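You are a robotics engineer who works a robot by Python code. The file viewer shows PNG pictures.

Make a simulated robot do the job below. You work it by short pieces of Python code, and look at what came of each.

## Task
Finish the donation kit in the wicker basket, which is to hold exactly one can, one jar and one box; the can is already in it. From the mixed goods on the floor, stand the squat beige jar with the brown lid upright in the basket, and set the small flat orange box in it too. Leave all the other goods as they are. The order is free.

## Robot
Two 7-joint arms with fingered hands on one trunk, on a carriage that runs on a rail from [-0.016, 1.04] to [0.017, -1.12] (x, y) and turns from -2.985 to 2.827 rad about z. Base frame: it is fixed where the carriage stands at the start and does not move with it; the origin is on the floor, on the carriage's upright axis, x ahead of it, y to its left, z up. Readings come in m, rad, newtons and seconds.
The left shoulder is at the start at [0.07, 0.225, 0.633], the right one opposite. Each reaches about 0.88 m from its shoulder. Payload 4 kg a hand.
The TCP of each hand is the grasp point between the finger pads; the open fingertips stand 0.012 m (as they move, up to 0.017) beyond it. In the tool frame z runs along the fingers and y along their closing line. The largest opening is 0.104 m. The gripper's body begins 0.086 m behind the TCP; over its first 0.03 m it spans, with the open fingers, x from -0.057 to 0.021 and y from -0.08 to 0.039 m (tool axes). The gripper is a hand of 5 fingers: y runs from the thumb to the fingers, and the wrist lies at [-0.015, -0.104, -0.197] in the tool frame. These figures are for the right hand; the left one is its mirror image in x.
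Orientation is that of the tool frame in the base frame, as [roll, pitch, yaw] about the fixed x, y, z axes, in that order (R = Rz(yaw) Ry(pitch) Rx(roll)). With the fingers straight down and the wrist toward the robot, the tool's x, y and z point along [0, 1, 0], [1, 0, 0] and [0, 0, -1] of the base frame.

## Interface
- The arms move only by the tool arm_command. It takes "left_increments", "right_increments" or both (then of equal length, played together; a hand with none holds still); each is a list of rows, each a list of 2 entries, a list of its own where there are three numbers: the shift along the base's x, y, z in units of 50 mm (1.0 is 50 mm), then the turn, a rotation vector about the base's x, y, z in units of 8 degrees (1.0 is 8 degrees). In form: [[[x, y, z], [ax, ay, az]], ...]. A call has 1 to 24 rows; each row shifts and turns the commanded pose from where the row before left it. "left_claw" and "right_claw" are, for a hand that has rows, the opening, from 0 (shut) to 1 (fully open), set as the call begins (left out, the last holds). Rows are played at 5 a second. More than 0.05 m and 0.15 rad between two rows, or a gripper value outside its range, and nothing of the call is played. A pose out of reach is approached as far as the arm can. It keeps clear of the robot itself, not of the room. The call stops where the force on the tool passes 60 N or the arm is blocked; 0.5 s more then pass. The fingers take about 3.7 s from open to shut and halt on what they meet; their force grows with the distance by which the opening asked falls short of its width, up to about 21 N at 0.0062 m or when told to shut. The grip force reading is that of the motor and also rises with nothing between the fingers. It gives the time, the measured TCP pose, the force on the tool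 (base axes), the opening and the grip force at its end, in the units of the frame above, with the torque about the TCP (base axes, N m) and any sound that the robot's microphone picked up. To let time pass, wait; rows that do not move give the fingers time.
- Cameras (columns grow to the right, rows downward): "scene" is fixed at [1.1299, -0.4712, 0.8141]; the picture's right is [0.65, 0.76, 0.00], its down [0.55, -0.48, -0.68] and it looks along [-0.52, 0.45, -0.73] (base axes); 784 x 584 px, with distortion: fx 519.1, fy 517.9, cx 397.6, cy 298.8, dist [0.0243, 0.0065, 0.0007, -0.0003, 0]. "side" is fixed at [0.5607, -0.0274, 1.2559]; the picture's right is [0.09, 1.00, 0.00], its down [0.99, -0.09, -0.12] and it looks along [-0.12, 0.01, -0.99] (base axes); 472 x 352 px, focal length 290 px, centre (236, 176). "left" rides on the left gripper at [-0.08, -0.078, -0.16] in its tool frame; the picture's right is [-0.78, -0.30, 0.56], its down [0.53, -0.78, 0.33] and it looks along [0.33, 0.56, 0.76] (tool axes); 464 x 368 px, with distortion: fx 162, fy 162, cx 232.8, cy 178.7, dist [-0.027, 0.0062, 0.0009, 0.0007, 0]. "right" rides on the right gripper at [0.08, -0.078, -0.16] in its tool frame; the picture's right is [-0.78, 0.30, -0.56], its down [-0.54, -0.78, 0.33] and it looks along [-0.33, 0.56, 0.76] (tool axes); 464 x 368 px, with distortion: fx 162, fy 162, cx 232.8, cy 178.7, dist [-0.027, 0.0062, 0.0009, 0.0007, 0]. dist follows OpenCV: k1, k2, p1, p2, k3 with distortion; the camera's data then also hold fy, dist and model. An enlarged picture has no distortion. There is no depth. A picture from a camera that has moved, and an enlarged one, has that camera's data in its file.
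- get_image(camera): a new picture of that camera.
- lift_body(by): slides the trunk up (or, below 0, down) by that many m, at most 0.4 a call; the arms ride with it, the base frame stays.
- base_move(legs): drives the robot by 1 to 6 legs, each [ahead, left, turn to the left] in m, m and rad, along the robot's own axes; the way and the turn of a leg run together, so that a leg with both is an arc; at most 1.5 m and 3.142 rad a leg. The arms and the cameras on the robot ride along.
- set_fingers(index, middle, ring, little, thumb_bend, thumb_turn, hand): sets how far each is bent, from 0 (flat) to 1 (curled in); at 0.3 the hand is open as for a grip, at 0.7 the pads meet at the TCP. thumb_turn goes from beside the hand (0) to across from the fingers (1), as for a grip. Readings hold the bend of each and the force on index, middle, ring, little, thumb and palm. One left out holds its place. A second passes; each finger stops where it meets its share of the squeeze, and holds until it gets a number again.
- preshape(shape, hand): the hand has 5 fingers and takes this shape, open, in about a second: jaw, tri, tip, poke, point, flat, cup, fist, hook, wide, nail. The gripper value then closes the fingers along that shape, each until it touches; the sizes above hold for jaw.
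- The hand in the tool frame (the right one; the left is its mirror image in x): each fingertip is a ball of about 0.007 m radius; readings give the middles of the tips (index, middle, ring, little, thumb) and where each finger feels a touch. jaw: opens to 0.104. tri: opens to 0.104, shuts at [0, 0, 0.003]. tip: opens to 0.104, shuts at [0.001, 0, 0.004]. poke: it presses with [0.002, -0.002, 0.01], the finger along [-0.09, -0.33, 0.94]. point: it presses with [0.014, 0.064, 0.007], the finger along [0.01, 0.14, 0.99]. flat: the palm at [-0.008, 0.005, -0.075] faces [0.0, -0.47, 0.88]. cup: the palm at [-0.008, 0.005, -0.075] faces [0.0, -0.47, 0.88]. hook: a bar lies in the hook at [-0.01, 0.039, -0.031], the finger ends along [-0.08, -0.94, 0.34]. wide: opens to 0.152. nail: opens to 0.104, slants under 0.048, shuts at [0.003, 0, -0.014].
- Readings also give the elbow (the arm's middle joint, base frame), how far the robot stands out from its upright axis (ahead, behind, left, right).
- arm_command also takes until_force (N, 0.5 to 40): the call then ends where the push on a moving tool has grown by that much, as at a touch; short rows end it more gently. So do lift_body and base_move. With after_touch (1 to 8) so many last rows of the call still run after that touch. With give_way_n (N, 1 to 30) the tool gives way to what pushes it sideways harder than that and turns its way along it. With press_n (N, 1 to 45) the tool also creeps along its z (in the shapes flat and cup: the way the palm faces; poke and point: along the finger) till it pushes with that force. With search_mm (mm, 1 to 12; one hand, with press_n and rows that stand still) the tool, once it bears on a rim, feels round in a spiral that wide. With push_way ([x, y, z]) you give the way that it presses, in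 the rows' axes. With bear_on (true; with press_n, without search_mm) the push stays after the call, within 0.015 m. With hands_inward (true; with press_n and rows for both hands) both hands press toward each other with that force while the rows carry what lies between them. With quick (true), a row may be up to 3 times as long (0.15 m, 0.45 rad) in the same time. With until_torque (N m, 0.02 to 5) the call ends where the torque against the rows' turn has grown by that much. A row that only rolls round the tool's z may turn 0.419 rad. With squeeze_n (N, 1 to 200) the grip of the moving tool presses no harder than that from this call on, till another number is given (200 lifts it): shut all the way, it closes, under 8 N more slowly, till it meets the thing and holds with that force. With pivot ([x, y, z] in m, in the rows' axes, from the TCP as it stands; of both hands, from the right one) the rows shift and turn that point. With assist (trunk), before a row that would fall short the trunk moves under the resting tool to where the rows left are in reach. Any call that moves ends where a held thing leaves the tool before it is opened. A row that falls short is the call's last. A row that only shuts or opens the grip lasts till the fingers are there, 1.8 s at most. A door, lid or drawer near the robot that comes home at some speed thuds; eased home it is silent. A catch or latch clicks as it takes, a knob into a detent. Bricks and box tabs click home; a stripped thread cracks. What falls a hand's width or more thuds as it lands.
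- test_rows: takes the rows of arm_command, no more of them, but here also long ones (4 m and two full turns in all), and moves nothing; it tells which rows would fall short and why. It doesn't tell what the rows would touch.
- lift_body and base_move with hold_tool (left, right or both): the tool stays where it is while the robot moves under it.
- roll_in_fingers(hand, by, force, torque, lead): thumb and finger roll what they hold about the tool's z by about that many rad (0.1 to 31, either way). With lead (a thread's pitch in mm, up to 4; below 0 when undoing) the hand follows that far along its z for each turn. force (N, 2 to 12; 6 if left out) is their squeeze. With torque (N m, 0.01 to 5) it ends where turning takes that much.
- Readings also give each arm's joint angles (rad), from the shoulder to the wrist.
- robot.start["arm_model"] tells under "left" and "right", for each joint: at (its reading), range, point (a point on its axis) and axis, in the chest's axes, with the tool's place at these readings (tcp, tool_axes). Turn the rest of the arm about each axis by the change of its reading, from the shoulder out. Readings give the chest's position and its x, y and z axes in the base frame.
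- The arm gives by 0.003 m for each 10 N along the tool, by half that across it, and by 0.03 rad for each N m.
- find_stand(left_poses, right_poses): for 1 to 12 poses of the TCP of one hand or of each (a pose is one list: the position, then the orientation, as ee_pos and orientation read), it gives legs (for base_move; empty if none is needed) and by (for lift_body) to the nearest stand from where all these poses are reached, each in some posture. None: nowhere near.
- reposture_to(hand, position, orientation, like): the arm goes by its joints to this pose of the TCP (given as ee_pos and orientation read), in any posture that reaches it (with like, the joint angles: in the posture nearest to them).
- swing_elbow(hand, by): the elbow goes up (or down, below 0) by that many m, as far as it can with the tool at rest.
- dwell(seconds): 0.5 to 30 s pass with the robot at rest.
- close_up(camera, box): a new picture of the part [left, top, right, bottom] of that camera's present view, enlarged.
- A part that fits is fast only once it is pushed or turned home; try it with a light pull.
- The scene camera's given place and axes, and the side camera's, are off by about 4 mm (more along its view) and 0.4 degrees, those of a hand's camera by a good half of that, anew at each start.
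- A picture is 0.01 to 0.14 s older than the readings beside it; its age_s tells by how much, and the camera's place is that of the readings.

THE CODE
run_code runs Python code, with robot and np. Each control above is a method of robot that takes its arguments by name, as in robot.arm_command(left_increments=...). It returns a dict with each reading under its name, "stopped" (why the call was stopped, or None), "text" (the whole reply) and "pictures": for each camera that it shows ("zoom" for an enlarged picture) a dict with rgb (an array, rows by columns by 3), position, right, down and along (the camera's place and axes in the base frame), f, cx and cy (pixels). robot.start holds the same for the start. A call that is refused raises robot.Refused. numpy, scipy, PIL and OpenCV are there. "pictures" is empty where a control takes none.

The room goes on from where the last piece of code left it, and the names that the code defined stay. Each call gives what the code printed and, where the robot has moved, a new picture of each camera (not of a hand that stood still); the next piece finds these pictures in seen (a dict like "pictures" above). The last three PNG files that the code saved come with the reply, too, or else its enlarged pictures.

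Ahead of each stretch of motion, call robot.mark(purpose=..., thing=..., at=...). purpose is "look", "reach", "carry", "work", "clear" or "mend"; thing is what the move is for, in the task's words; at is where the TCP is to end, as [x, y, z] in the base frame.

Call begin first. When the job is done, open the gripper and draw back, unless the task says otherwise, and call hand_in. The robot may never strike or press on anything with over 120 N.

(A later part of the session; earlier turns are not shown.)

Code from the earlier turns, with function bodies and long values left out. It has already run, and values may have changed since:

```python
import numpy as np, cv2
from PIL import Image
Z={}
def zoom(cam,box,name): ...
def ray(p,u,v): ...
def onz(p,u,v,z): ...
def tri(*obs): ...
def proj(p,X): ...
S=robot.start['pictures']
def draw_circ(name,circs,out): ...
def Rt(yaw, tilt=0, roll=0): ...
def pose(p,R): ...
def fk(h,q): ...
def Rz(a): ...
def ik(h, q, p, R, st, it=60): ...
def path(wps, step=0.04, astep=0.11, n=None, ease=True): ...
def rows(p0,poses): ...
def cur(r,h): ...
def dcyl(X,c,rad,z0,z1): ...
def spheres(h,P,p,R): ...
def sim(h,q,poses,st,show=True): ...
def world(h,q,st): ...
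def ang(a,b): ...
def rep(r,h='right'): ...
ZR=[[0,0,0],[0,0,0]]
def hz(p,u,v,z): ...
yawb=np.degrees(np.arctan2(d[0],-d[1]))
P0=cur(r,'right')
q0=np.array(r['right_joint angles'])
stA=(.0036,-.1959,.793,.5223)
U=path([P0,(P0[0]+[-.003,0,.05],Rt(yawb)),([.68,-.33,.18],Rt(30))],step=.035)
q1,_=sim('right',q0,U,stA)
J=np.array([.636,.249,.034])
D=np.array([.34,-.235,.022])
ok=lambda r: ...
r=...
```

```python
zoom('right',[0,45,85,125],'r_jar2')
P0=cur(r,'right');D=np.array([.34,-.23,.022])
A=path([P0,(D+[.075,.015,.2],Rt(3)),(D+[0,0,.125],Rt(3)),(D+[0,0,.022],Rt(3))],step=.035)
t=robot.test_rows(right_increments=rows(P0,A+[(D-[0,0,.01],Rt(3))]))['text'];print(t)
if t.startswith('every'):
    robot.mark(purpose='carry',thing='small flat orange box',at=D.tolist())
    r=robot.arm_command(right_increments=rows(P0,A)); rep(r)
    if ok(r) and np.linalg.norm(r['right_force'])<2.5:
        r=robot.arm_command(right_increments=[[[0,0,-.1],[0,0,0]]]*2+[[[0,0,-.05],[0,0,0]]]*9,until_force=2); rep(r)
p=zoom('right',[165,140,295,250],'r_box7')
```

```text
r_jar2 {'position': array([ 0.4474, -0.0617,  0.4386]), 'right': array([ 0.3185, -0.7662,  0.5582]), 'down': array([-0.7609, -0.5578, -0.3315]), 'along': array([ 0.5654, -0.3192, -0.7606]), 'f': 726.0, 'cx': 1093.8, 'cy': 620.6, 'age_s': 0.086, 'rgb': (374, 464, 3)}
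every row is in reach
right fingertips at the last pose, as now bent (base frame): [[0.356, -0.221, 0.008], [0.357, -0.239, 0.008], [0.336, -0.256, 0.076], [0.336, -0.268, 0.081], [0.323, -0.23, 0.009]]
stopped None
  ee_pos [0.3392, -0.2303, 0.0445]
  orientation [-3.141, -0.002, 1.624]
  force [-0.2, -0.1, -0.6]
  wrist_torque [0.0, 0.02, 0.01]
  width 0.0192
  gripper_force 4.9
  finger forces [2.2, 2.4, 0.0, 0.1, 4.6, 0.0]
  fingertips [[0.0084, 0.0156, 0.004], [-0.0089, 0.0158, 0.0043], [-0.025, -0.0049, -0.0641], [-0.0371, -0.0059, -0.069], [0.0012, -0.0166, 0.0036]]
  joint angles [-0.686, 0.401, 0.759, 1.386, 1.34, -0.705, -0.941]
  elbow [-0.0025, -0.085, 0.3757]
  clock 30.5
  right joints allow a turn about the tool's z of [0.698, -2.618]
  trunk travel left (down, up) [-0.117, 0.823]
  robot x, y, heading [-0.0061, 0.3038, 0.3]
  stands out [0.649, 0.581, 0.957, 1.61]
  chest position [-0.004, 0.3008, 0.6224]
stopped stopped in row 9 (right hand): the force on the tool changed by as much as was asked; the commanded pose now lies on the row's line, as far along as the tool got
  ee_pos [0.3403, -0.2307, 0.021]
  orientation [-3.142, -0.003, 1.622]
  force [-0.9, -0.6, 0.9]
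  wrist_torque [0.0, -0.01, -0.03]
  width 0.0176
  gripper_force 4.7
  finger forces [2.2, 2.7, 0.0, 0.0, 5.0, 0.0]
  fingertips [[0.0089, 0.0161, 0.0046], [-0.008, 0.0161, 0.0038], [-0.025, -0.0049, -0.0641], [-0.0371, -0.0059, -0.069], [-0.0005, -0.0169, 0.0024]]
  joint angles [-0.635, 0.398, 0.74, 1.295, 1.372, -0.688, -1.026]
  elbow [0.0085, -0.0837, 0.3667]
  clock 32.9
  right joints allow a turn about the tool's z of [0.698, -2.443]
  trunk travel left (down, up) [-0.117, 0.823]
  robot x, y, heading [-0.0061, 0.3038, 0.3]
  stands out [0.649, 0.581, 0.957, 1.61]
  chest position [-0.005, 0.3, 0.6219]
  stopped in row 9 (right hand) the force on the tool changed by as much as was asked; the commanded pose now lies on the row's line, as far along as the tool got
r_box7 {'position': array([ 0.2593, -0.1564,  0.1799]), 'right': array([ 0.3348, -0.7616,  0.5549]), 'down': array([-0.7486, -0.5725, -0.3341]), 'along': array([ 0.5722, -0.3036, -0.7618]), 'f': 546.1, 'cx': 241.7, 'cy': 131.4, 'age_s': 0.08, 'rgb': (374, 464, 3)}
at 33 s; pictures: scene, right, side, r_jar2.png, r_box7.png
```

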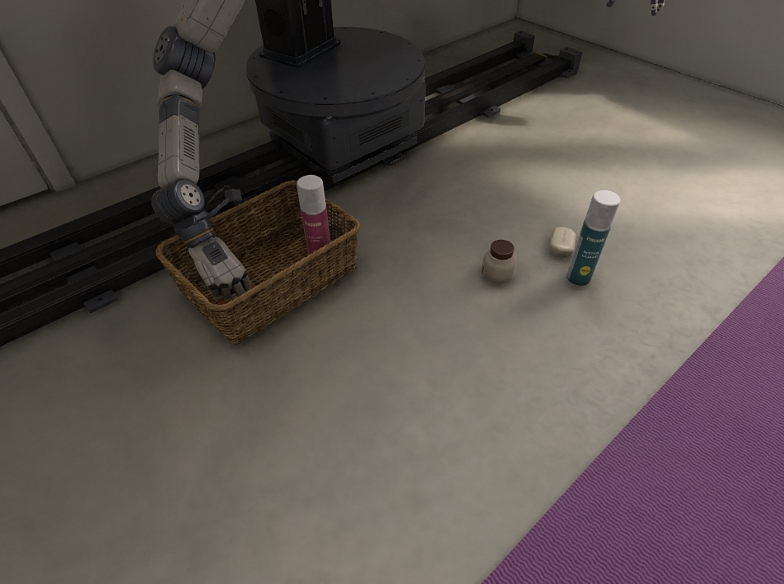

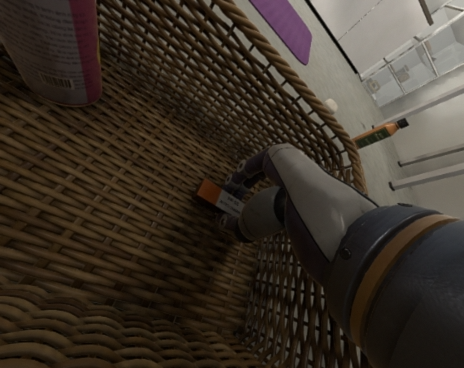

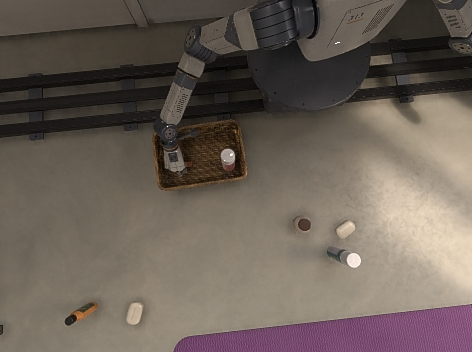

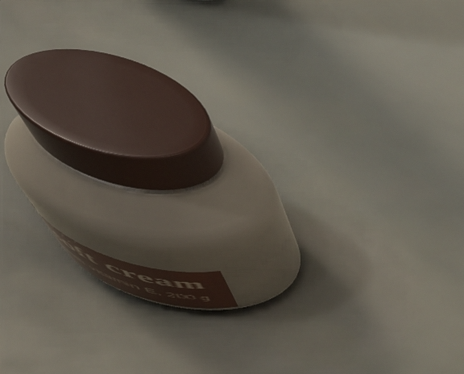

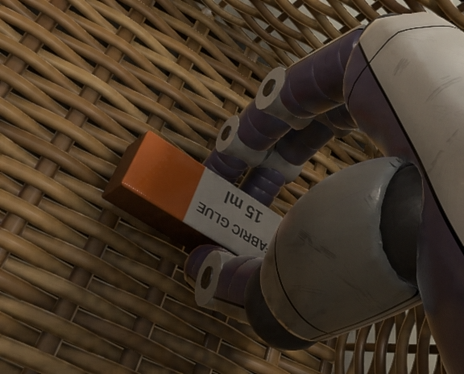

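```python
print(hz(Z['r_jar'],255,115,.077),hz(Z['r_jar2'],107,103,.077))
P0=cur(r,'right');stB=(-.005,.3,.297,.622)
J=np.array([.635,.250,.0725])
A1=path([P0,(P0[0]+[0,0,.10],Rt(3)),([.40,-.21,.195],Rt(5)),([.54,-.02,.21],Rt(11)),(J+[-.012,-.04,.09],Rt(15)),(J+[0,0,.05],Rt(15))],step=.04)
q,o=sim('right',np.array(r['right_joint angles']),A1+[(J,Rt(15))],stB,False);print(len(A1),o[:,0].max(),o[:,1:].min(0),q)
print(np.array([a[0] for a in A1]))
t=robot.test_rows(right_increments=rows(P0,A1+[(J,Rt(15))]))['text'];print(t)
if t.startswith('every') and o[:,1:].min()>.04:
    robot.mark(purpose='clear',thing='small flat orange box',at=P0[0].tolist())
    r=robot.arm_command(right_increments=[ZR],right_claw=0.36); rep(r)
    robot.mark(purpose='reach',thing='squat beige jar with the brown lid',at=J.tolist())
    r=robot.arm_command(right_increments=rows(P0,A1),right_claw=0.7); rep(r)
    p=zoom('right',[160,150,300,280],'r_jar3');zoom('scene',[450,170,570,295],'c_jar3')
```

```text
[0.6371 0.2486 0.077 ] [0.6361 0.249  0.077 ]
21 9.665936331040383e-05 [0.0628 0.0787 0.064 ] [ 0.2788  0.25   -0.2887  1.2962  0.1292 -0.8826  0.3061]
[[ 0.3403 -0.2307  0.0384]
 [ 0.3403 -0.2307  0.0694]
 [ 0.3403 -0.2307  0.108 ]
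 [ 0.3477 -0.2287  0.1453]
 [ 0.3707 -0.2216  0.1753]
 [ 0.401  -0.2095  0.1952]
 [ 0.431  -0.186   0.2008]
 [ 0.4563 -0.157   0.2043]
 [ 0.479  -0.1257  0.2068]
 [ 0.4998 -0.0932  0.2085]
 [ 0.5191 -0.0597  0.2095]
 [ 0.5372 -0.0255  0.21  ]
 [ 0.5537  0.0095  0.209 ]
 [ 0.5682  0.0451  0.2056]
 [ 0.5814  0.0811  0.2   ]
 [ 0.5936  0.117   0.1926]
 [ 0.6051  0.1527  0.1831]
 [ 0.6161  0.1879  0.1714]
 [ 0.6265  0.2212  0.1552]
 [ 0.6323  0.2405  0.1344]
 [ 0.635   0.25    0.1225]]
every row is in reach
right fingertips at the last pose, as now bent (base frame): [[0.648, 0.262, 0.068], [0.652, 0.247, 0.068], [0.637, 0.225, 0.136], [0.639, 0.213, 0.141], [0.618, 0.246, 0.069]]
stopped None
  ee_pos [0.3403, -0.2305, 0.0209]
  orientation [-3.141, -0.002, 1.623]
  force [-0.2, -0.2, -0.1]
  wrist_torque [0.0, 0.01, 0.03]
  width 0.0375
  gripper_force 0.0
  finger forces [0.0, 0.0, 0.1, 0.0, 0.0, 0.0]
  fingertips [[0.0085, 0.0259, 0.0034], [-0.0077, 0.0261, 0.0042], [-0.0244, -0.0062, -0.0568], [-0.0365, -0.0088, -0.0621], [-0.0003, -0.0274, 0.003]]
  joint angles [-0.635, 0.398, 0.74, 1.295, 1.372, -0.688, -1.026]
  elbow [0.0085, -0.0837, 0.3667]
  clock 34.5
  right joints allow a turn about the tool's z of [0.698, -2.443]
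  trunk travel left (down, up) [-0.117, 0.823]
  robot x, y, heading [-0.0061, 0.3038, 0.3]
  stands out [0.649, 0.581, 0.957, 1.61]
  chest position [-0.005, 0.2999, 0.6219]
stopped None
  ee_pos [0.6354, 0.2496, 0.1233]
  orientation [-3.137, -0.003, 1.829]
  force [-0.6, -0.2, -0.3]
  wrist_torque [-0.01, 0.02, 0.0]
  width 0.0723
  gripper_force 0.0
  finger forces [0.0, 0.0, 0.0, 0.0, 0.1, 0.0]
  fingertips [[0.0086, 0.0431, 0.004], [-0.0074, 0.043, 0.0027], [-0.0249, -0.0075, -0.0564], [-0.0357, -0.0077, -0.0624], [0.0004, -0.0445, 0.0032]]
  joint angles [0.272, 0.269, -0.253, 1.459, 0.15, -1.042, 0.293]
  elbow [0.2578, 0.0562, 0.3101]
  clock 39.2
  right joints allow a turn about the tool's z of [2.094, -1.92]
  trunk travel left (down, up) [-0.117, 0.823]
  robot x, y, heading [-0.0061, 0.3038, 0.3]
  stands out [0.667, 0.581, 0.957, 1.61]
  chest position [-0.005, 0.3, 0.6215]
r_jar3 {'position': array([0.5401, 0.3061, 0.282 ]), 'right': array([ 0.4868, -0.6761,  0.553 ]), 'down': array([-0.6149, -0.715 , -0.3327]), 'along': array([ 0.6204, -0.1781, -0.7638]), 'f': 460.5, 'cx': 240.4, 'cy': 82.1, 'age_s': 0.102, 'rgb': (374, 464, 3)}
c_jar3 {'position': array([ 1.1299, -0.4712,  0.8141]), 'right': array([0.6541, 0.7564, 0.    ]), 'down': array([ 0.5523, -0.4776, -0.6833]), 'along': array([-0.5168,  0.4469, -0.7302]), 'f': 2425.6, 'cx': -132.3, 'cy': 602.4, 'age_s': 0.096, 'rgb': (585, 784, 3)}
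at 39 s; pictures: scene, right, side, r_jar3.png, c_jar3.png
```

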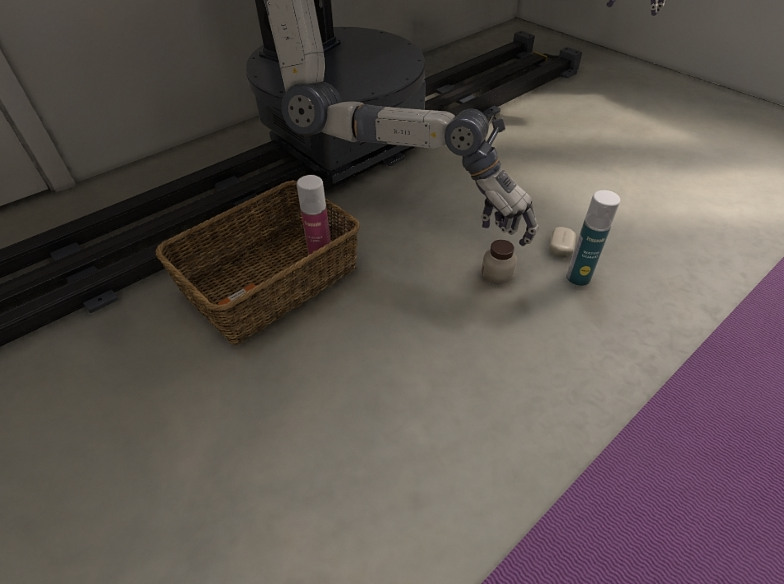

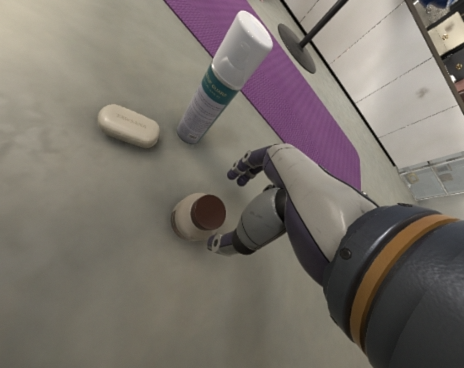

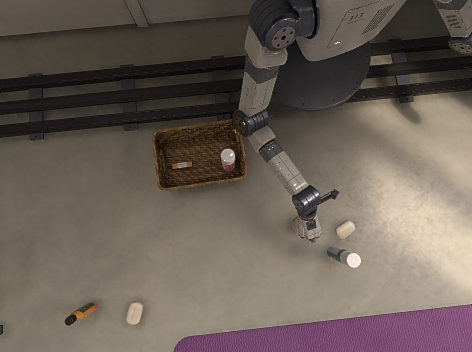

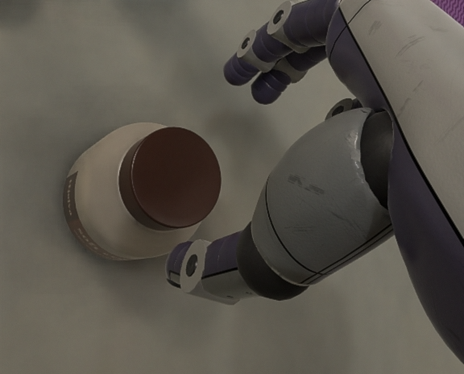

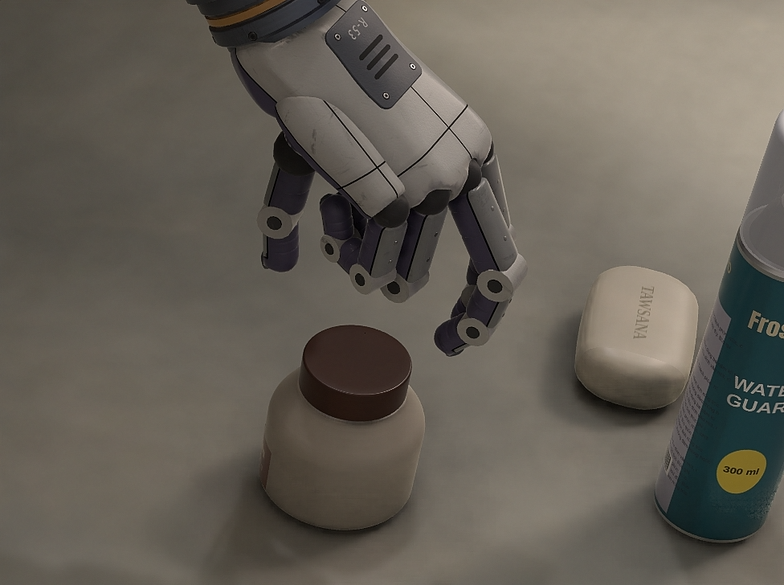

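```python
pc,Rc=cur(r,'right');tips=np.array(r['right_fingertips'])@Rc.T+pc
c3=Z['c_jar3'];r3=Z['r_jar3']
pt=proj(c3,tips);print(pt,proj(r3,tips))
off=((pt[4]-[281,256])+(pt[1]-[450,338]))/2;print(off)
def H(p,u,v): return (p,u+.015*p['f'],v+.0157*p['f'])
print(tri((c3,357+off[0],360+off[1]),H(r3,177,177)))
print(tri((c3,357+off[0],360+off[1]),H(r3,177,177),H(Z['r_jar'],255,115),H(Z['r_jar2'],107,103)))
for h in(.075,.077,.079):print(hz(r3,177,177,h))
zoom('side',[140,110,260,200],'s_bask2')
```

```text
[[460.1732 308.7868]
 [444.9165 326.0147]
 [342.7263 197.8407]
 [332.7034 199.3596]
 [275.5514 245.9752]] [[241.8208  77.6064]
 [269.3831  94.9589]
 [378.1064 187.9928]
 [414.7738 200.7662]
 [189.9004 274.0229]]
[ -5.2661 -11.0051]
(array([0.6351, 0.2499, 0.0803]), [0.0005, 0.0005])
(array([0.6357, 0.2487, 0.0787]), [0.0022, 0.0005, 0.0016, 0.001])
[0.6371 0.2481 0.075 ]
[0.6362 0.2487 0.077 ]
[0.6352 0.2492 0.079 ]
s_bask2 {'position': array([ 0.5607, -0.0274,  1.2559]), 'right': array([0.0884, 0.9961, 0.    ]), 'down': array([ 0.9883, -0.0877, -0.1248]), 'along': array([-0.1243,  0.011 , -0.9922]), 'f': 1132.8, 'cx': 376.8, 'cy': 258.1, 'age_s': 0.076, 'rgb': (352, 472, 3)}
at 39 s; pictures: s_bask2.png
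```

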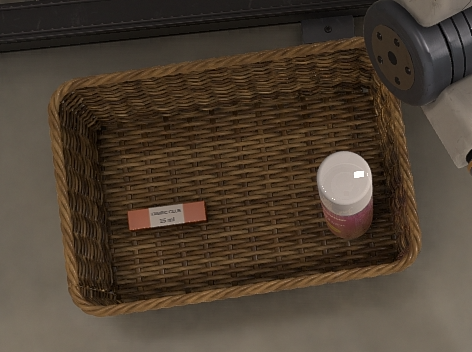

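```python
P0=cur(r,'right')
J=np.array([.6358,.2492,.072])
d=J-P0[0]
A=[(P0[0]+d*f,Rt(15)) for f in (.3,.65,.9,1)]
robot.mark(purpose='reach',thing='squat beige jar with the brown lid',at=J.tolist())
r=robot.arm_command(right_increments=rows(P0,A),right_claw=0.62); rep(r)
if not r['stopped'] and max(r['right_finger forces'])<.5 and np.linalg.norm(np.array(r['right_ee_pos'])-J)<.003:
    r=robot.arm_command(right_increments=[ZR,ZR],right_claw=0.38,squeeze_n=7.5); rep(r)
p=zoom('right',[160,135,300,260],'r_jar4');zoom('scene',[460,205,550,295],'c_jar4')
```

```text
stopped None
  ee_pos [0.6371, 0.2496, 0.071]
  orientation [3.139, 0.003, 1.837]
  force [-0.1, 0.1, -0.8]
  wrist_torque [-0.01, -0.02, -0.01]
  width 0.0648
  gripper_force 0.0
  finger forces [0.1, 0.0, 0.0, 0.0, 0.1, 0.0]
  fingertips [[0.009, 0.0396, 0.004], [-0.0085, 0.0396, 0.0039], [-0.0249, -0.0075, -0.0564], [-0.0357, -0.0077, -0.0624], [0.0008, -0.0397, 0.0029]]
  joint angles [0.272, 0.241, -0.271, 1.293, 0.124, -0.876, 0.284]
  elbow [0.255, 0.0641, 0.3106]
  clock 40.4
  right joints allow a turn about the tool's z of [1.745, -1.571]
  trunk travel left (down, up) [-0.117, 0.823]
  robot x, y, heading [-0.0061, 0.3038, 0.3]
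  stands out [0.666, 0.581, 0.957, 1.61]
  chest position [-0.005, 0.2999, 0.6215]
stopped None
  ee_pos [0.6375, 0.2496, 0.0713]
  orientation [3.137, 0.003, 1.837]
  force [0.3, 0.0, 0.5]
  wrist_torque [-0.03, 0.01, -0.01]
  width 0.0427
  gripper_force 7.9
  finger forces [2.9, 3.7, 0.0, 0.0, 6.2, 0.0]
  fingertips [[0.0088, 0.029, 0.004], [-0.0093, 0.0287, 0.004], [-0.0246, -0.0075, -0.062], [-0.036, -0.0083, -0.0677], [-0.0003, -0.0289, 0.0029]]
  joint angles [0.272, 0.241, -0.271, 1.293, 0.124, -0.876, 0.284]
  elbow [0.255, 0.0641, 0.3106]
  clock 41.8
  right joints allow a turn about the tool's z of [1.745, -1.571]
  trunk travel left (down, up) [-0.117, 0.823]
  robot x, y, heading [-0.0061, 0.3039, 0.3]
  stands out [0.661, 0.581, 0.957, 1.61]
  chest position [-0.005, 0.3, 0.6215]
r_jar4 {'position': array([0.539 , 0.3062, 0.229 ]), 'right': array([ 0.488 , -0.6688,  0.5609]), 'down': array([-0.607 , -0.7218, -0.3325]), 'along': array([ 0.6273, -0.1782, -0.7581]), 'f': 479.7, 'cx': 240.7, 'cy': 130.4, 'age_s': 0.091, 'rgb': (374, 464, 3)}
c_jar4 {'position': array([ 1.1299, -0.4712,  0.8141]), 'right': array([0.6541, 0.7564, 0.    ]), 'down': array([ 0.5523, -0.4776, -0.6833]), 'along': array([-0.5168,  0.4469, -0.7302]), 'f': 3365.8, 'cx': -303.3, 'cy': 609.2, 'age_s': 0.085, 'rgb': (585, 784, 3)}
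at 42 s; pictures: scene, right, side, r_jar4.png, c_jar4.png
```

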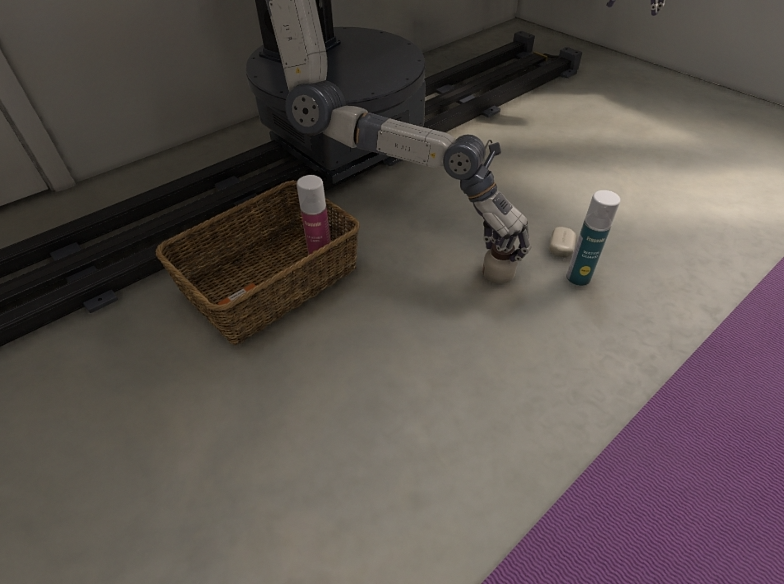

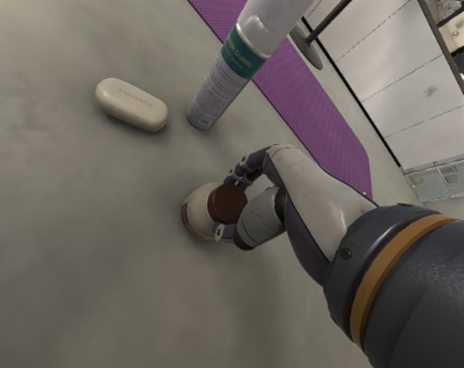

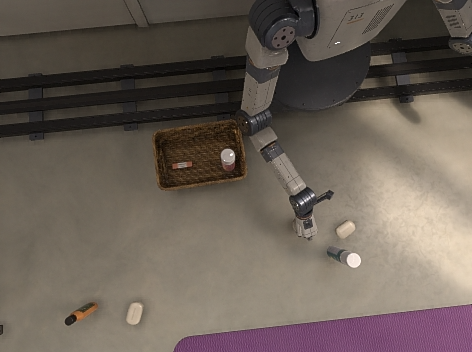

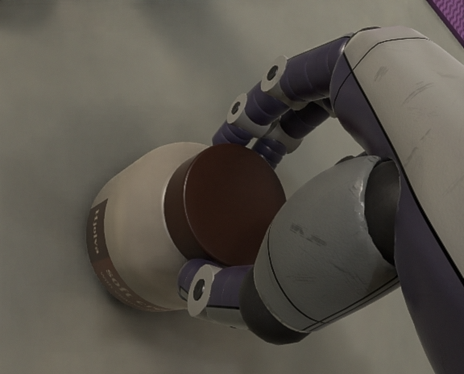

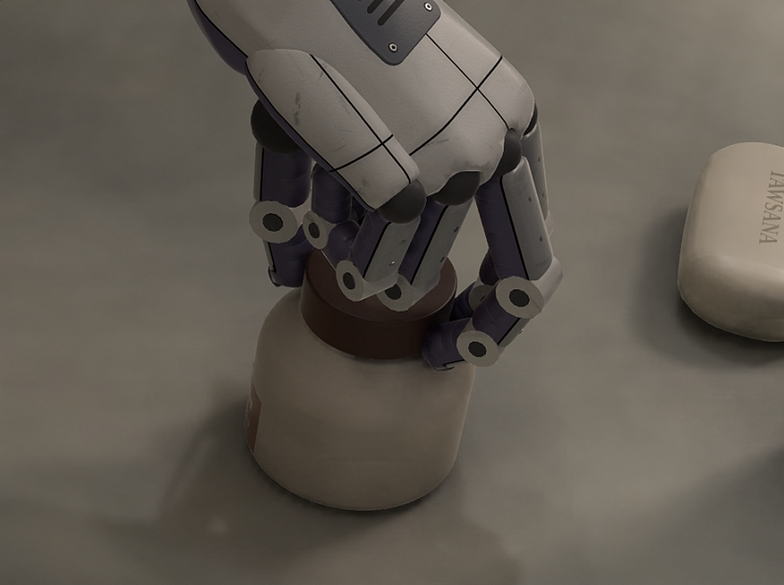

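```python
P0=cur(r,'right');Rj=P0[1]
D2=np.array([.31,-.127,P0[0][2]+.008])
U=[(P0[0]+d,Rj) for d in ([0,0,0],[0,0,.005],[0,0,.015],[-.001,-.002,.032],[-.003,-.006,.052])]
robot.mark(purpose='carry',thing='squat beige jar with the brown lid',at=D2.tolist())
r=robot.arm_command(right_increments=rows(P0,U),right_claw=0.32,squeeze_n=12); rep(r)
p=zoom('right',[160,135,300,260],'r_jar4');zoom('scene',[455,180,565,290],'c_jar4')
```

```text
stopped None
  ee_pos [0.6326, 0.2436, 0.1244]
  orientation [3.139, 0.003, 1.837]
  force [0.1, -0.2, -2.4]
  wrist_torque [-0.03, -0.03, 0.0]
  width 0.0411
  gripper_force 12.6
  finger forces [5.5, 6.3, 0.0, 0.1, 11.3, 0.0]
  fingertips [[0.0088, 0.029, 0.004], [-0.0077, 0.0293, 0.0047], [-0.0247, -0.0032, -0.0652], [-0.0368, -0.0049, -0.0693], [-0.0003, -0.0289, 0.0029]]
  joint angles [0.258, 0.279, -0.248, 1.477, 0.155, -1.038, 0.283]
  elbow [0.2527, 0.0503, 0.3105]
  clock 43.8
  right joints allow a turn about the tool's z of [2.269, -1.92]
  trunk travel left (down, up) [-0.117, 0.823]
  robot x, y, heading [-0.0061, 0.3039, 0.3]
  stands out [0.656, 0.581, 0.957, 1.61]
  chest position [-0.0048, 0.2999, 0.6215]
r_jar4 {'position': array([0.5356, 0.3   , 0.2824]), 'right': array([ 0.4888, -0.6682,  0.5609]), 'down': array([-0.6066, -0.7225, -0.3319]), 'along': array([ 0.627 , -0.1781, -0.7584]), 'f': 479.7, 'cx': 240.7, 'cy': 130.4, 'age_s': 0.098, 'rgb': (374, 464, 3)}
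c_jar4 {'position': array([ 1.1299, -0.4712,  0.8141]), 'right': array([0.6541, 0.7564, 0.    ]), 'down': array([ 0.5523, -0.4776, -0.6833]), 'along': array([-0.5168,  0.4469, -0.7302]), 'f': 2758.4, 'cx': -204.2, 'cy': 631.8, 'age_s': 0.092, 'rgb': (585, 784, 3)}
at 44 s; pictures: scene, right, side, r_jar4.png, c_jar4.png
```

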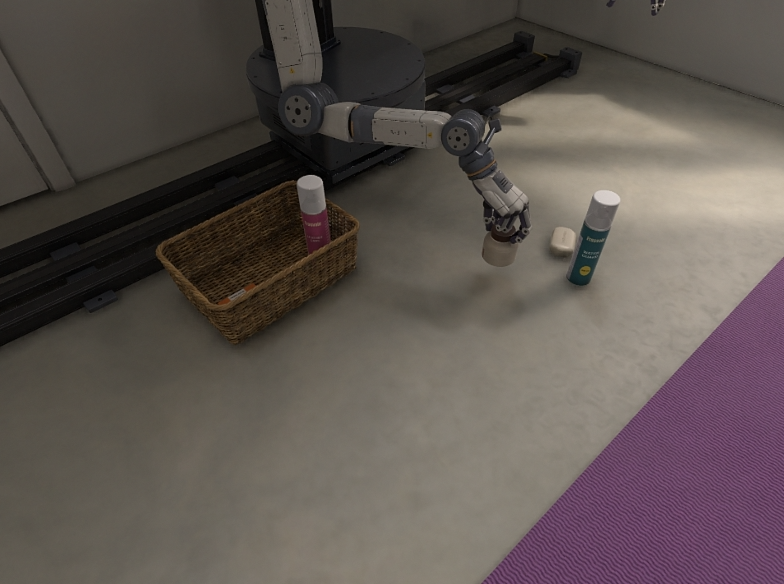

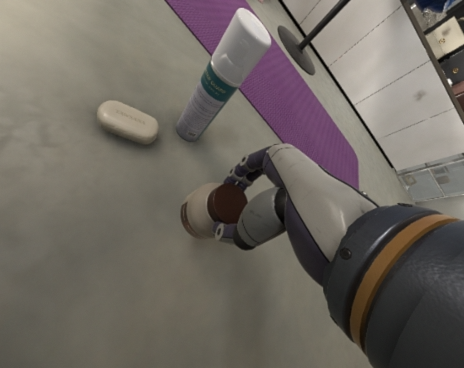

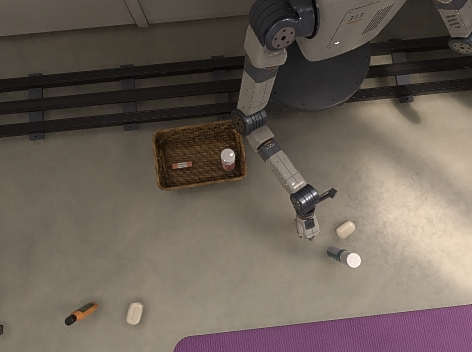

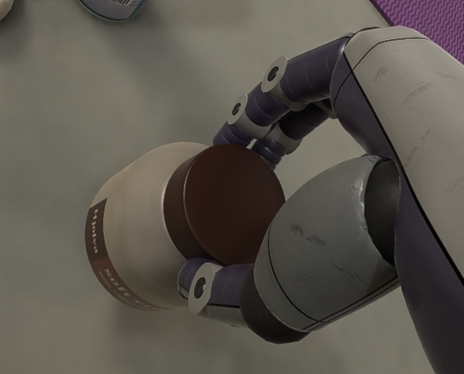

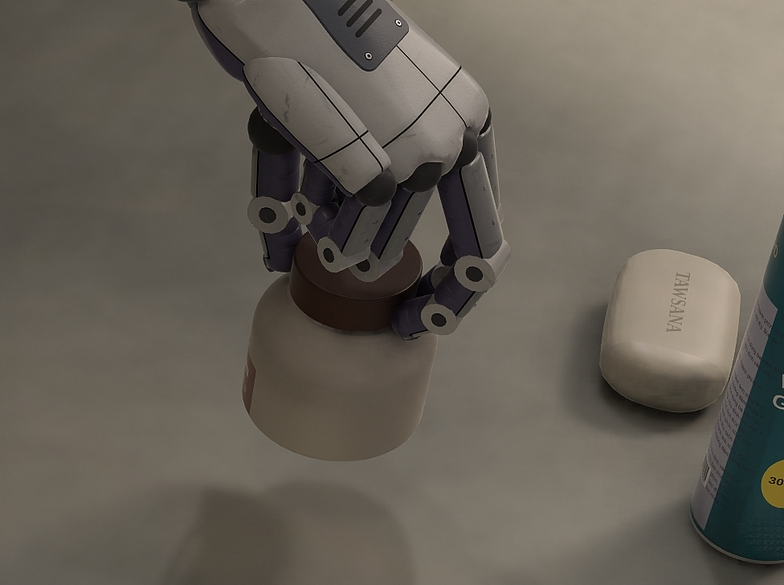

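```python
P0=cur(r,'right');Rj=P0[1]
A=path([P0,([.605,.15,.21],Rj),([.53,-.05,.25],Rj),([.41,-.14,.25],Rj),(D2+[.012,-.005,.125],Rj),(D2+[0,0,.07],Rj),(D2+[0,0,.016],Rj)],step=.035)
q,o=sim('right',np.array(r['right_joint angles']),A+[(D2,Rj)],stB,True)
PP=np.array([a[0] for a in A]);gap=np.linalg.norm(PP[:,:2]-[.356,-.034],axis=1).min()-.062;print(len(A),gap)
t=robot.test_rows(right_increments=rows(P0,A[:-1]+[(D2,Rj)]))['text'];print(t)
okj=lambda r: not r['stopped'] and r['right_width']>.038 and r['right_finger forces'][4]>7
if t.startswith('every') and o[:,1:].min()>.025 and gap>.03 and len(A)<=24:
    robot.mark(purpose='carry',thing='squat beige jar with the brown lid',at=D2.tolist())
    r=robot.arm_command(right_increments=rows(P0,A)); rep(r)
    if okj(r):
        r=robot.arm_command(right_increments=[[[0,0,-.1],[0,0,0]]]+[[[0,0,-.05],[0,0,0]]]*8,until_force=2.5); rep(r)
    p=zoom('right',[160,135,300,260],'r_jar5');zoom('scene',[140,130,380,350],'c_bask5')
```

```text
[0.63  0.234 0.136] e0.000 q [ 0.25  0.3  -0.24  1.52  0.18 -1.07  0.28] el [0.25 0.04 0.31] can 0.067 teal 0.094 disc 0.074
[0.626 0.218 0.156] e0.000 q [ 0.23  0.34 -0.21  1.61  0.22 -1.13  0.27] el [0.25 0.03 0.31] can 0.064 teal 0.111 disc 0.083
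[0.619 0.195 0.18 ] e0.000 q [ 0.2   0.39 -0.17  1.7   0.27 -1.19  0.25] el [0.24 0.01 0.32] can 0.064 teal 0.135 disc 0.096
[0.611 0.169 0.2  ] e0.000 q [ 0.16  0.45 -0.12  1.78  0.33 -1.23  0.24] el [ 0.24 -0.01  0.32] can 0.068 teal 0.162 disc 0.109
[0.602 0.14  0.214] e0.000 q [ 0.11  0.51 -0.06  1.84  0.4  -1.25  0.22] el [ 0.23 -0.04  0.33] can 0.078 teal 0.194 disc 0.123
[0.593 0.109 0.223] e0.000 q [ 0.05  0.57  0.01  1.88  0.47 -1.25  0.2 ] el [ 0.21 -0.06  0.34] can 0.093 teal 0.227 disc 0.138
[0.583 0.078 0.232] e0.000 q [-0.02  0.62  0.09  1.92  0.55 -1.24  0.16] el [ 0.2  -0.08  0.35] can 0.107 teal 0.260 disc 0.152
[0.574 0.046 0.238] e0.000 q [-0.1   0.67  0.18  1.94  0.63 -1.22  0.13] el [ 0.18 -0.1   0.36] can 0.119 teal 0.294 disc 0.166
[0.562 0.015 0.244] e0.000 q [-0.19  0.71  0.28  1.95  0.71 -1.2   0.08] el [ 0.17 -0.12  0.37] can 0.123 teal 0.327 disc 0.179
[ 0.549 -0.015  0.248] e0.000 q [-0.28  0.73  0.38  1.95  0.79 -1.18  0.02] el [ 0.15 -0.13  0.38] can 0.106 teal 0.361 disc 0.189
[ 0.533 -0.045  0.25 ] e0.000 q [-0.38  0.74  0.49  1.95  0.86 -1.15 -0.05] el [ 0.13 -0.14  0.39] can 0.093 teal 0.394 disc 0.195
[ 0.513 -0.072  0.25 ] e0.000 q [-0.47  0.72  0.6   1.96  0.93 -1.13 -0.12] el [ 0.1  -0.15  0.39] can 0.083 teal 0.426 disc 0.197
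[ 0.49  -0.096  0.25 ] e0.000 q [-0.57  0.69  0.7   1.97  1.   -1.12 -0.2 ] el [ 0.08 -0.15  0.4 ] can 0.077 teal 0.458 disc 0.196
[ 0.465 -0.118  0.25 ] e0.000 q [-0.65  0.65  0.79  1.97  1.07 -1.11 -0.29] el [ 0.05 -0.15  0.41] can 0.078 teal 0.488 disc 0.194
[ 0.436 -0.134  0.25 ] e0.000 q [-0.73  0.59  0.87  1.99  1.13 -1.11 -0.37] el [ 0.02 -0.14  0.41] can 0.082 teal 0.516 disc 0.190
[ 0.403 -0.14   0.25 ] e0.000 q [-0.81  0.52  0.94  2.04  1.17 -1.11 -0.43] el [-0.01 -0.13  0.42] can 0.084 teal 0.536 disc 0.183
[ 0.371 -0.138  0.24 ] e0.000 q [-0.87  0.43  0.96  2.08  1.19 -1.08 -0.49] el [-0.04 -0.11  0.42] can 0.077 teal 0.551 disc 0.173
[ 0.341 -0.135  0.224] e0.000 q [-0.91  0.35  0.96  2.09  1.21 -1.05 -0.57] el [-0.06 -0.09  0.42] can 0.056 teal 0.564 disc 0.162
[ 0.32  -0.131  0.2  ] e0.000 q [-0.93  0.28  0.93  2.08  1.21 -1.   -0.66] el [-0.08 -0.07  0.42] can 0.041 teal 0.572 disc 0.150
[ 0.311 -0.128  0.167] e0.000 q [-0.91  0.24  0.87  2.02  1.19 -0.94 -0.73] el [-0.08 -0.06  0.41] can 0.034 teal 0.574 disc 0.136
[ 0.31  -0.127  0.134] e0.000 q [-0.87  0.23  0.82  1.93  1.18 -0.89 -0.8 ] el [-0.08 -0.05  0.4 ] can 0.033 teal 0.575 disc 0.122
[ 0.31  -0.127  0.109] e0.000 q [-0.84  0.22  0.78  1.86  1.18 -0.86 -0.86] el [-0.07 -0.05  0.39] can 0.033 teal 0.575 disc 0.112
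[ 0.31  -0.127  0.095] e0.000 q [-0.82  0.22  0.76  1.82  1.19 -0.84 -0.89] el [-0.07 -0.05  0.39] can 0.033 teal 0.575 disc 0.107
[ 0.31  -0.127  0.079] e0.000 q [-0.8   0.22  0.74  1.77  1.2  -0.81 -0.93] el [-0.06 -0.04  0.38] can 0.033 teal 0.575 disc 0.101
23 0.04012843556848002
every row is in reach
right fingertips at the last pose, as now bent (base frame): [[0.335, -0.11, 0.074], [0.339, -0.127, 0.074], [0.312, -0.151, 0.143], [0.314, -0.163, 0.148], [0.281, -0.134, 0.074]]
stopped None
  ee_pos [0.3081, -0.1276, 0.0938]
  orientation [3.139, 0.003, 1.839]
  force [-0.4, 0.6, -2.9]
  wrist_torque [-0.01, 0.02, 0.0]
  width 0.0411
  gripper_force 12.2
  finger forces [5.5, 6.1, 0.1, 0.1, 11.1, 0.1]
  fingertips [[0.0088, 0.029, 0.004], [-0.0086, 0.0287, 0.0039], [-0.0247, -0.0032, -0.0652], [-0.0368, -0.0049, -0.0693], [-0.0003, -0.0289, 0.0029]]
  joint angles [-0.803, 0.192, 0.787, 1.815, 1.182, -0.864, -0.918]
  elbow [-0.0647, -0.0361, 0.3836]
  clock 48.8
  right joints allow a turn about the tool's z of [0.698, -3.491]
  trunk travel left (down, up) [-0.117, 0.823]
  robot x, y, heading [-0.0061, 0.3038, 0.3]
  stands out [0.649, 0.581, 0.957, 1.61]
  chest position [-0.0046, 0.3011, 0.6216]
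stopped stopped in row 7 (right hand): the force on the tool changed by as much as was asked; the commanded pose now lies on the row's line, as far along as the tool got
  ee_pos [0.3099, -0.126, 0.0784]
  orientation [3.139, 0.003, 1.837]
  force [-0.2, 0.7, -2.3]
  wrist_torque [0.01, 0.02, -0.05]
  width 0.0416
  gripper_force 12.1
  finger forces [5.3, 6.3, 0.1, 0.0, 11.3, 0.1]
  fingertips [[0.0088, 0.029, 0.004], [-0.0099, 0.0283, 0.0049], [-0.0247, -0.0032, -0.0652], [-0.0368, -0.0049, -0.0693], [-0.0003, -0.0289, 0.0029]]
  joint angles [-0.782, 0.19, 0.768, 1.773, 1.183, -0.841, -0.946]
  elbow [-0.0612, -0.0341, 0.3762]
  clock 50.7
  right joints allow a turn about the tool's z of [0.698, -3.491]
  trunk travel left (down, up) [-0.117, 0.823]
  robot x, y, heading [-0.0061, 0.3038, 0.3]
  stands out [0.649, 0.581, 0.957, 1.61]
  chest position [-0.0046, 0.3012, 0.6216]
  stopped in row 7 (right hand) the force on the tool changed by as much as was asked; the commanded pose now lies on the row's line, as far along as the tool got
r_jar5 {'position': array([ 0.2135, -0.0682,  0.2381]), 'right': array([ 0.4893, -0.6688,  0.5597]), 'down': array([-0.6071, -0.722 , -0.3318]), 'along': array([ 0.626 , -0.1775, -0.7593]), 'f': 479.7, 'cx': 240.7, 'cy': 130.4, 'age_s': 0.095, 'rgb': (374, 464, 3)}
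c_bask5 {'position': array([ 1.1299, -0.4712,  0.8141]), 'right': array([0.6541, 0.7564, 0.    ]), 'down': array([ 0.5523, -0.4776, -0.6833]), 'along': array([-0.5168,  0.4469, -0.7302]), 'f': 1379.2, 'cx': 755.1, 'cy': 448.5, 'age_s': 0.088, 'rgb': (585, 784, 3)}
at 51 s; pictures: scene, right, side, r_jar5.png, c_bask5.png
```

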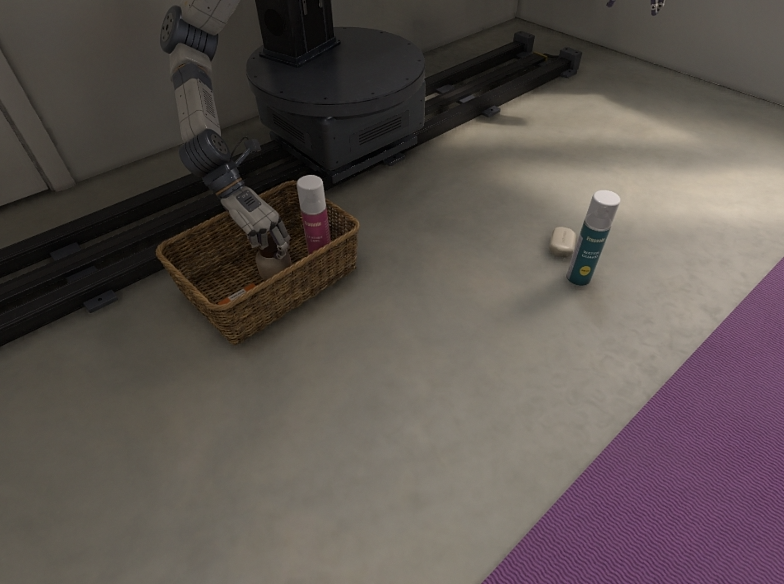

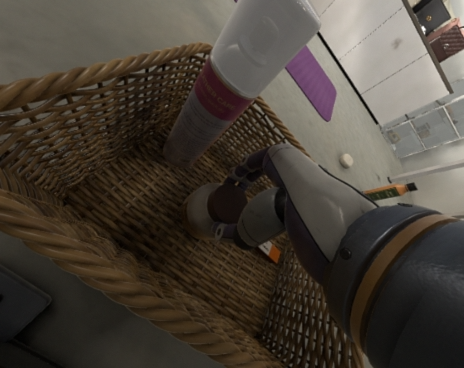

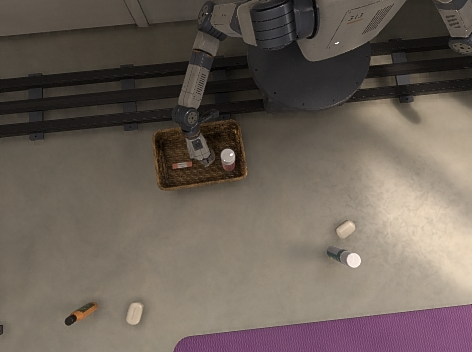

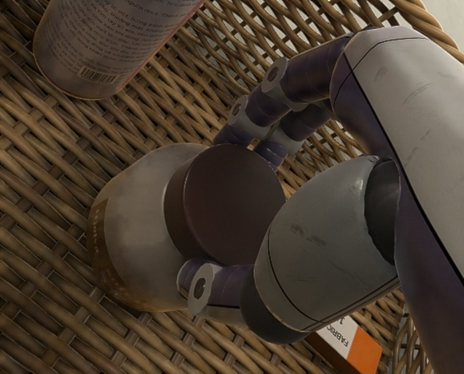

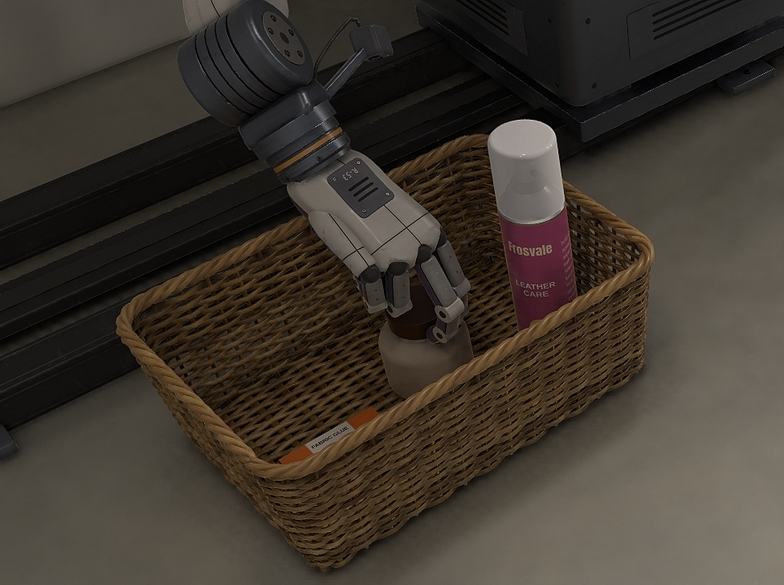

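```python
P0=cur(r,'right')
E=np.array([.35,-.2,.33])
robot.mark(purpose='clear',thing='squat beige jar with the brown lid',at=E.tolist())
r=robot.arm_command(right_increments=[[[0,0,-.015],[0,0,0]],ZR,ZR,ZR],right_claw=0.64); rep(r)
if not r['stopped'] and r['right_width']>.06 and max(r['right_finger forces'])<.5:
    P0=cur(r,'right')
    A=path([P0,(P0[0]+[0,0,.06],P0[1]),(E,P0[1])],step=.04)
    q,o=sim('right',np.array(r['right_joint angles']),A,stB,False);print(o[:,0].max(),o[:,1:].min(0))
    t=robot.test_rows(right_increments=rows(P0,A))['text'];print(t)
    if t.startswith('every') and o[:,1:].min()>.025:
        r=robot.arm_command(right_increments=rows(P0,A)); rep(r)
zoom('scene',[140,160,380,350],'c_end');zoom('right',[0,160,260,368],'r_end')
a=robot.get_image(camera='side')['pictures']['side']['rgb']
Image.fromarray(np.hstack([S['side']['rgb'],a])).save('cmp.png')
```

```text
stopped None
  ee_pos [0.3101, -0.1277, 0.0786]
  orientation [3.139, 0.003, 1.837]
  force [-0.1, -0.4, -0.6]
  wrist_torque [0.02, 0.02, 0.0]
  width 0.0671
  gripper_force 0.0
  finger forces [0.1, 0.0, 0.1, 0.0, 0.1, 0.0]
  fingertips [[0.0092, 0.0413, 0.0042], [-0.0089, 0.0399, 0.0039], [-0.0245, -0.0063, -0.0554], [-0.0364, -0.0079, -0.0618], [-0.0009, -0.0419, 0.0034]]
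  joint angles [-0.782, 0.19, 0.766, 1.768, 1.187, -0.84, -0.951]
  elbow [-0.0595, -0.0346, 0.3765]
  clock 52.4
  right joints allow a turn about the tool's z of [0.698, -3.491]
  trunk travel left (down, up) [-0.117, 0.823]
  robot x, y, heading [-0.0061, 0.3038, 0.3]
  stands out [0.649, 0.581, 0.957, 1.61]
  chest position [-0.0047, 0.3012, 0.6216]
7.180797915821523e-06 [0.0334 0.575  0.098 ]
every row is in reach
right fingertips at the last pose, as now bent (base frame): [[0.386, -0.179, 0.325], [0.39, -0.197, 0.325], [0.349, -0.225, 0.385], [0.351, -0.236, 0.391], [0.309, -0.21, 0.326]]
stopped None
  ee_pos [0.3505, -0.1978, 0.3294]
  orientation [3.139, 0.003, 1.837]
  force [0.5, -0.2, -0.8]
  wrist_torque [-0.01, 0.01, 0.0]
  width 0.0671
  gripper_force 0.0
  finger forces [0.0, 0.0, 0.0, 0.1, 0.0, 0.0]
  fingertips [[0.0092, 0.0413, 0.0042], [-0.0089, 0.0399, 0.0039], [-0.0245, -0.0063, -0.0554], [-0.0364, -0.0079, -0.0618], [-0.0009, -0.0419, 0.0034]]
  joint angles [-0.873, 0.476, 1.302, 2.042, 1.398, -1.361, -0.574]
  elbow [-0.0299, -0.1269, 0.4284]
  clock 54.8
  right joints allow a turn about the tool's z of [1.745, -2.443]
  trunk travel left (down, up) [-0.117, 0.823]
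  robot x, y, heading [-0.0061, 0.3039, 0.3]
  stands out [0.649, 0.581, 0.957, 1.61]
  chest position [-0.0047, 0.3013, 0.622]
c_end {'position': array([ 1.1299, -0.4712,  0.8141]), 'right': array([0.6541, 0.7564, 0.    ]), 'down': array([ 0.5523, -0.4776, -0.6833]), 'along': array([-0.5168,  0.4469, -0.7302]), 'f': 1595.8, 'cx': 812.2, 'cy': 427.0, 'age_s': 0.094, 'rgb': (585, 784, 3)}
r_end {'position': array([ 0.2521, -0.1413,  0.4875]), 'right': array([ 0.4881, -0.6684,  0.5612]), 'down': array([-0.6068, -0.7221, -0.3323]), 'along': array([ 0.6273, -0.1783, -0.7581]), 'f': 280.1, 'cx': 416.0, 'cy': 35.8, 'age_s': 0.1, 'rgb': (374, 464, 3)}
at 55 s; pictures: scene, right, side, c_end.png, r_end.png, cmp.png
```

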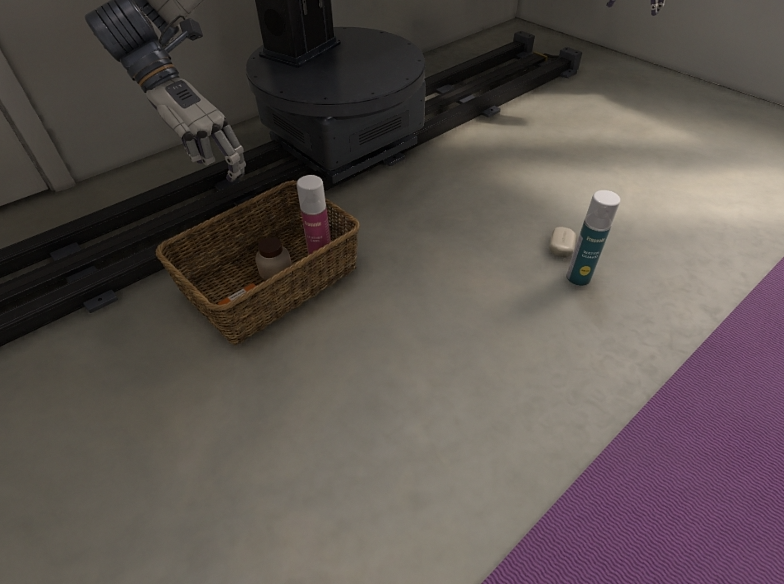

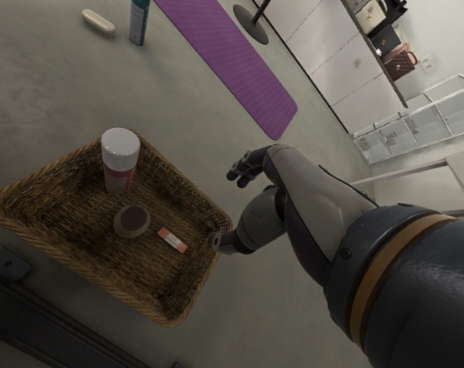

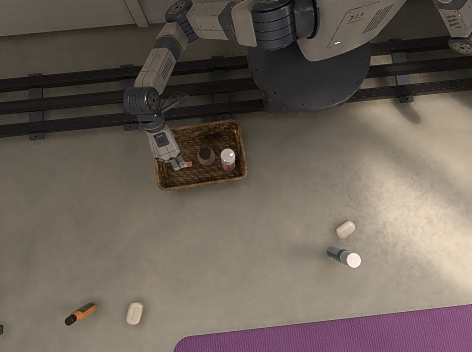

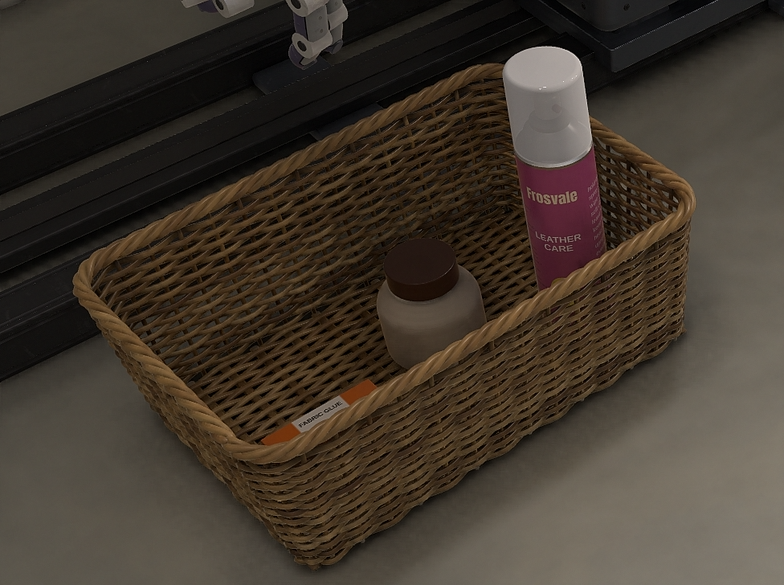

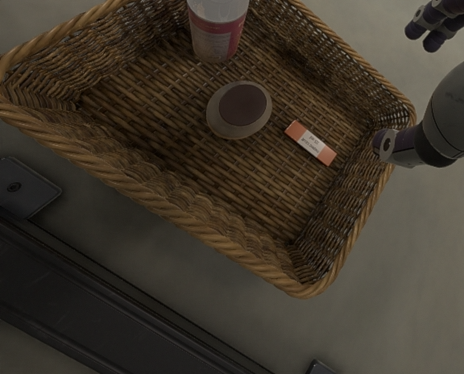

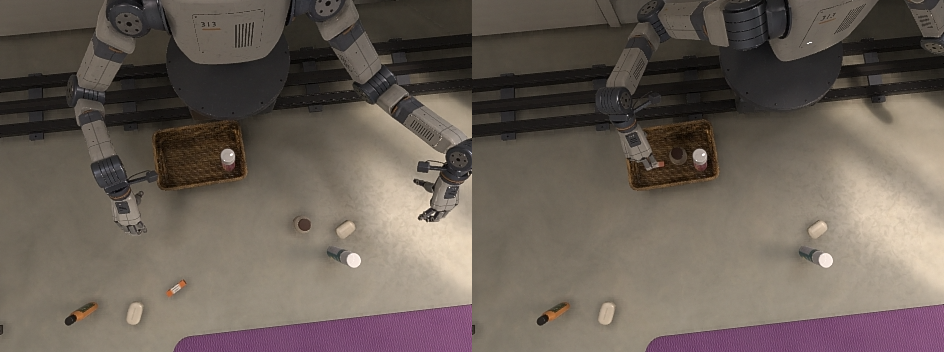

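Request:
hand_in()

```text
Handed in.
```

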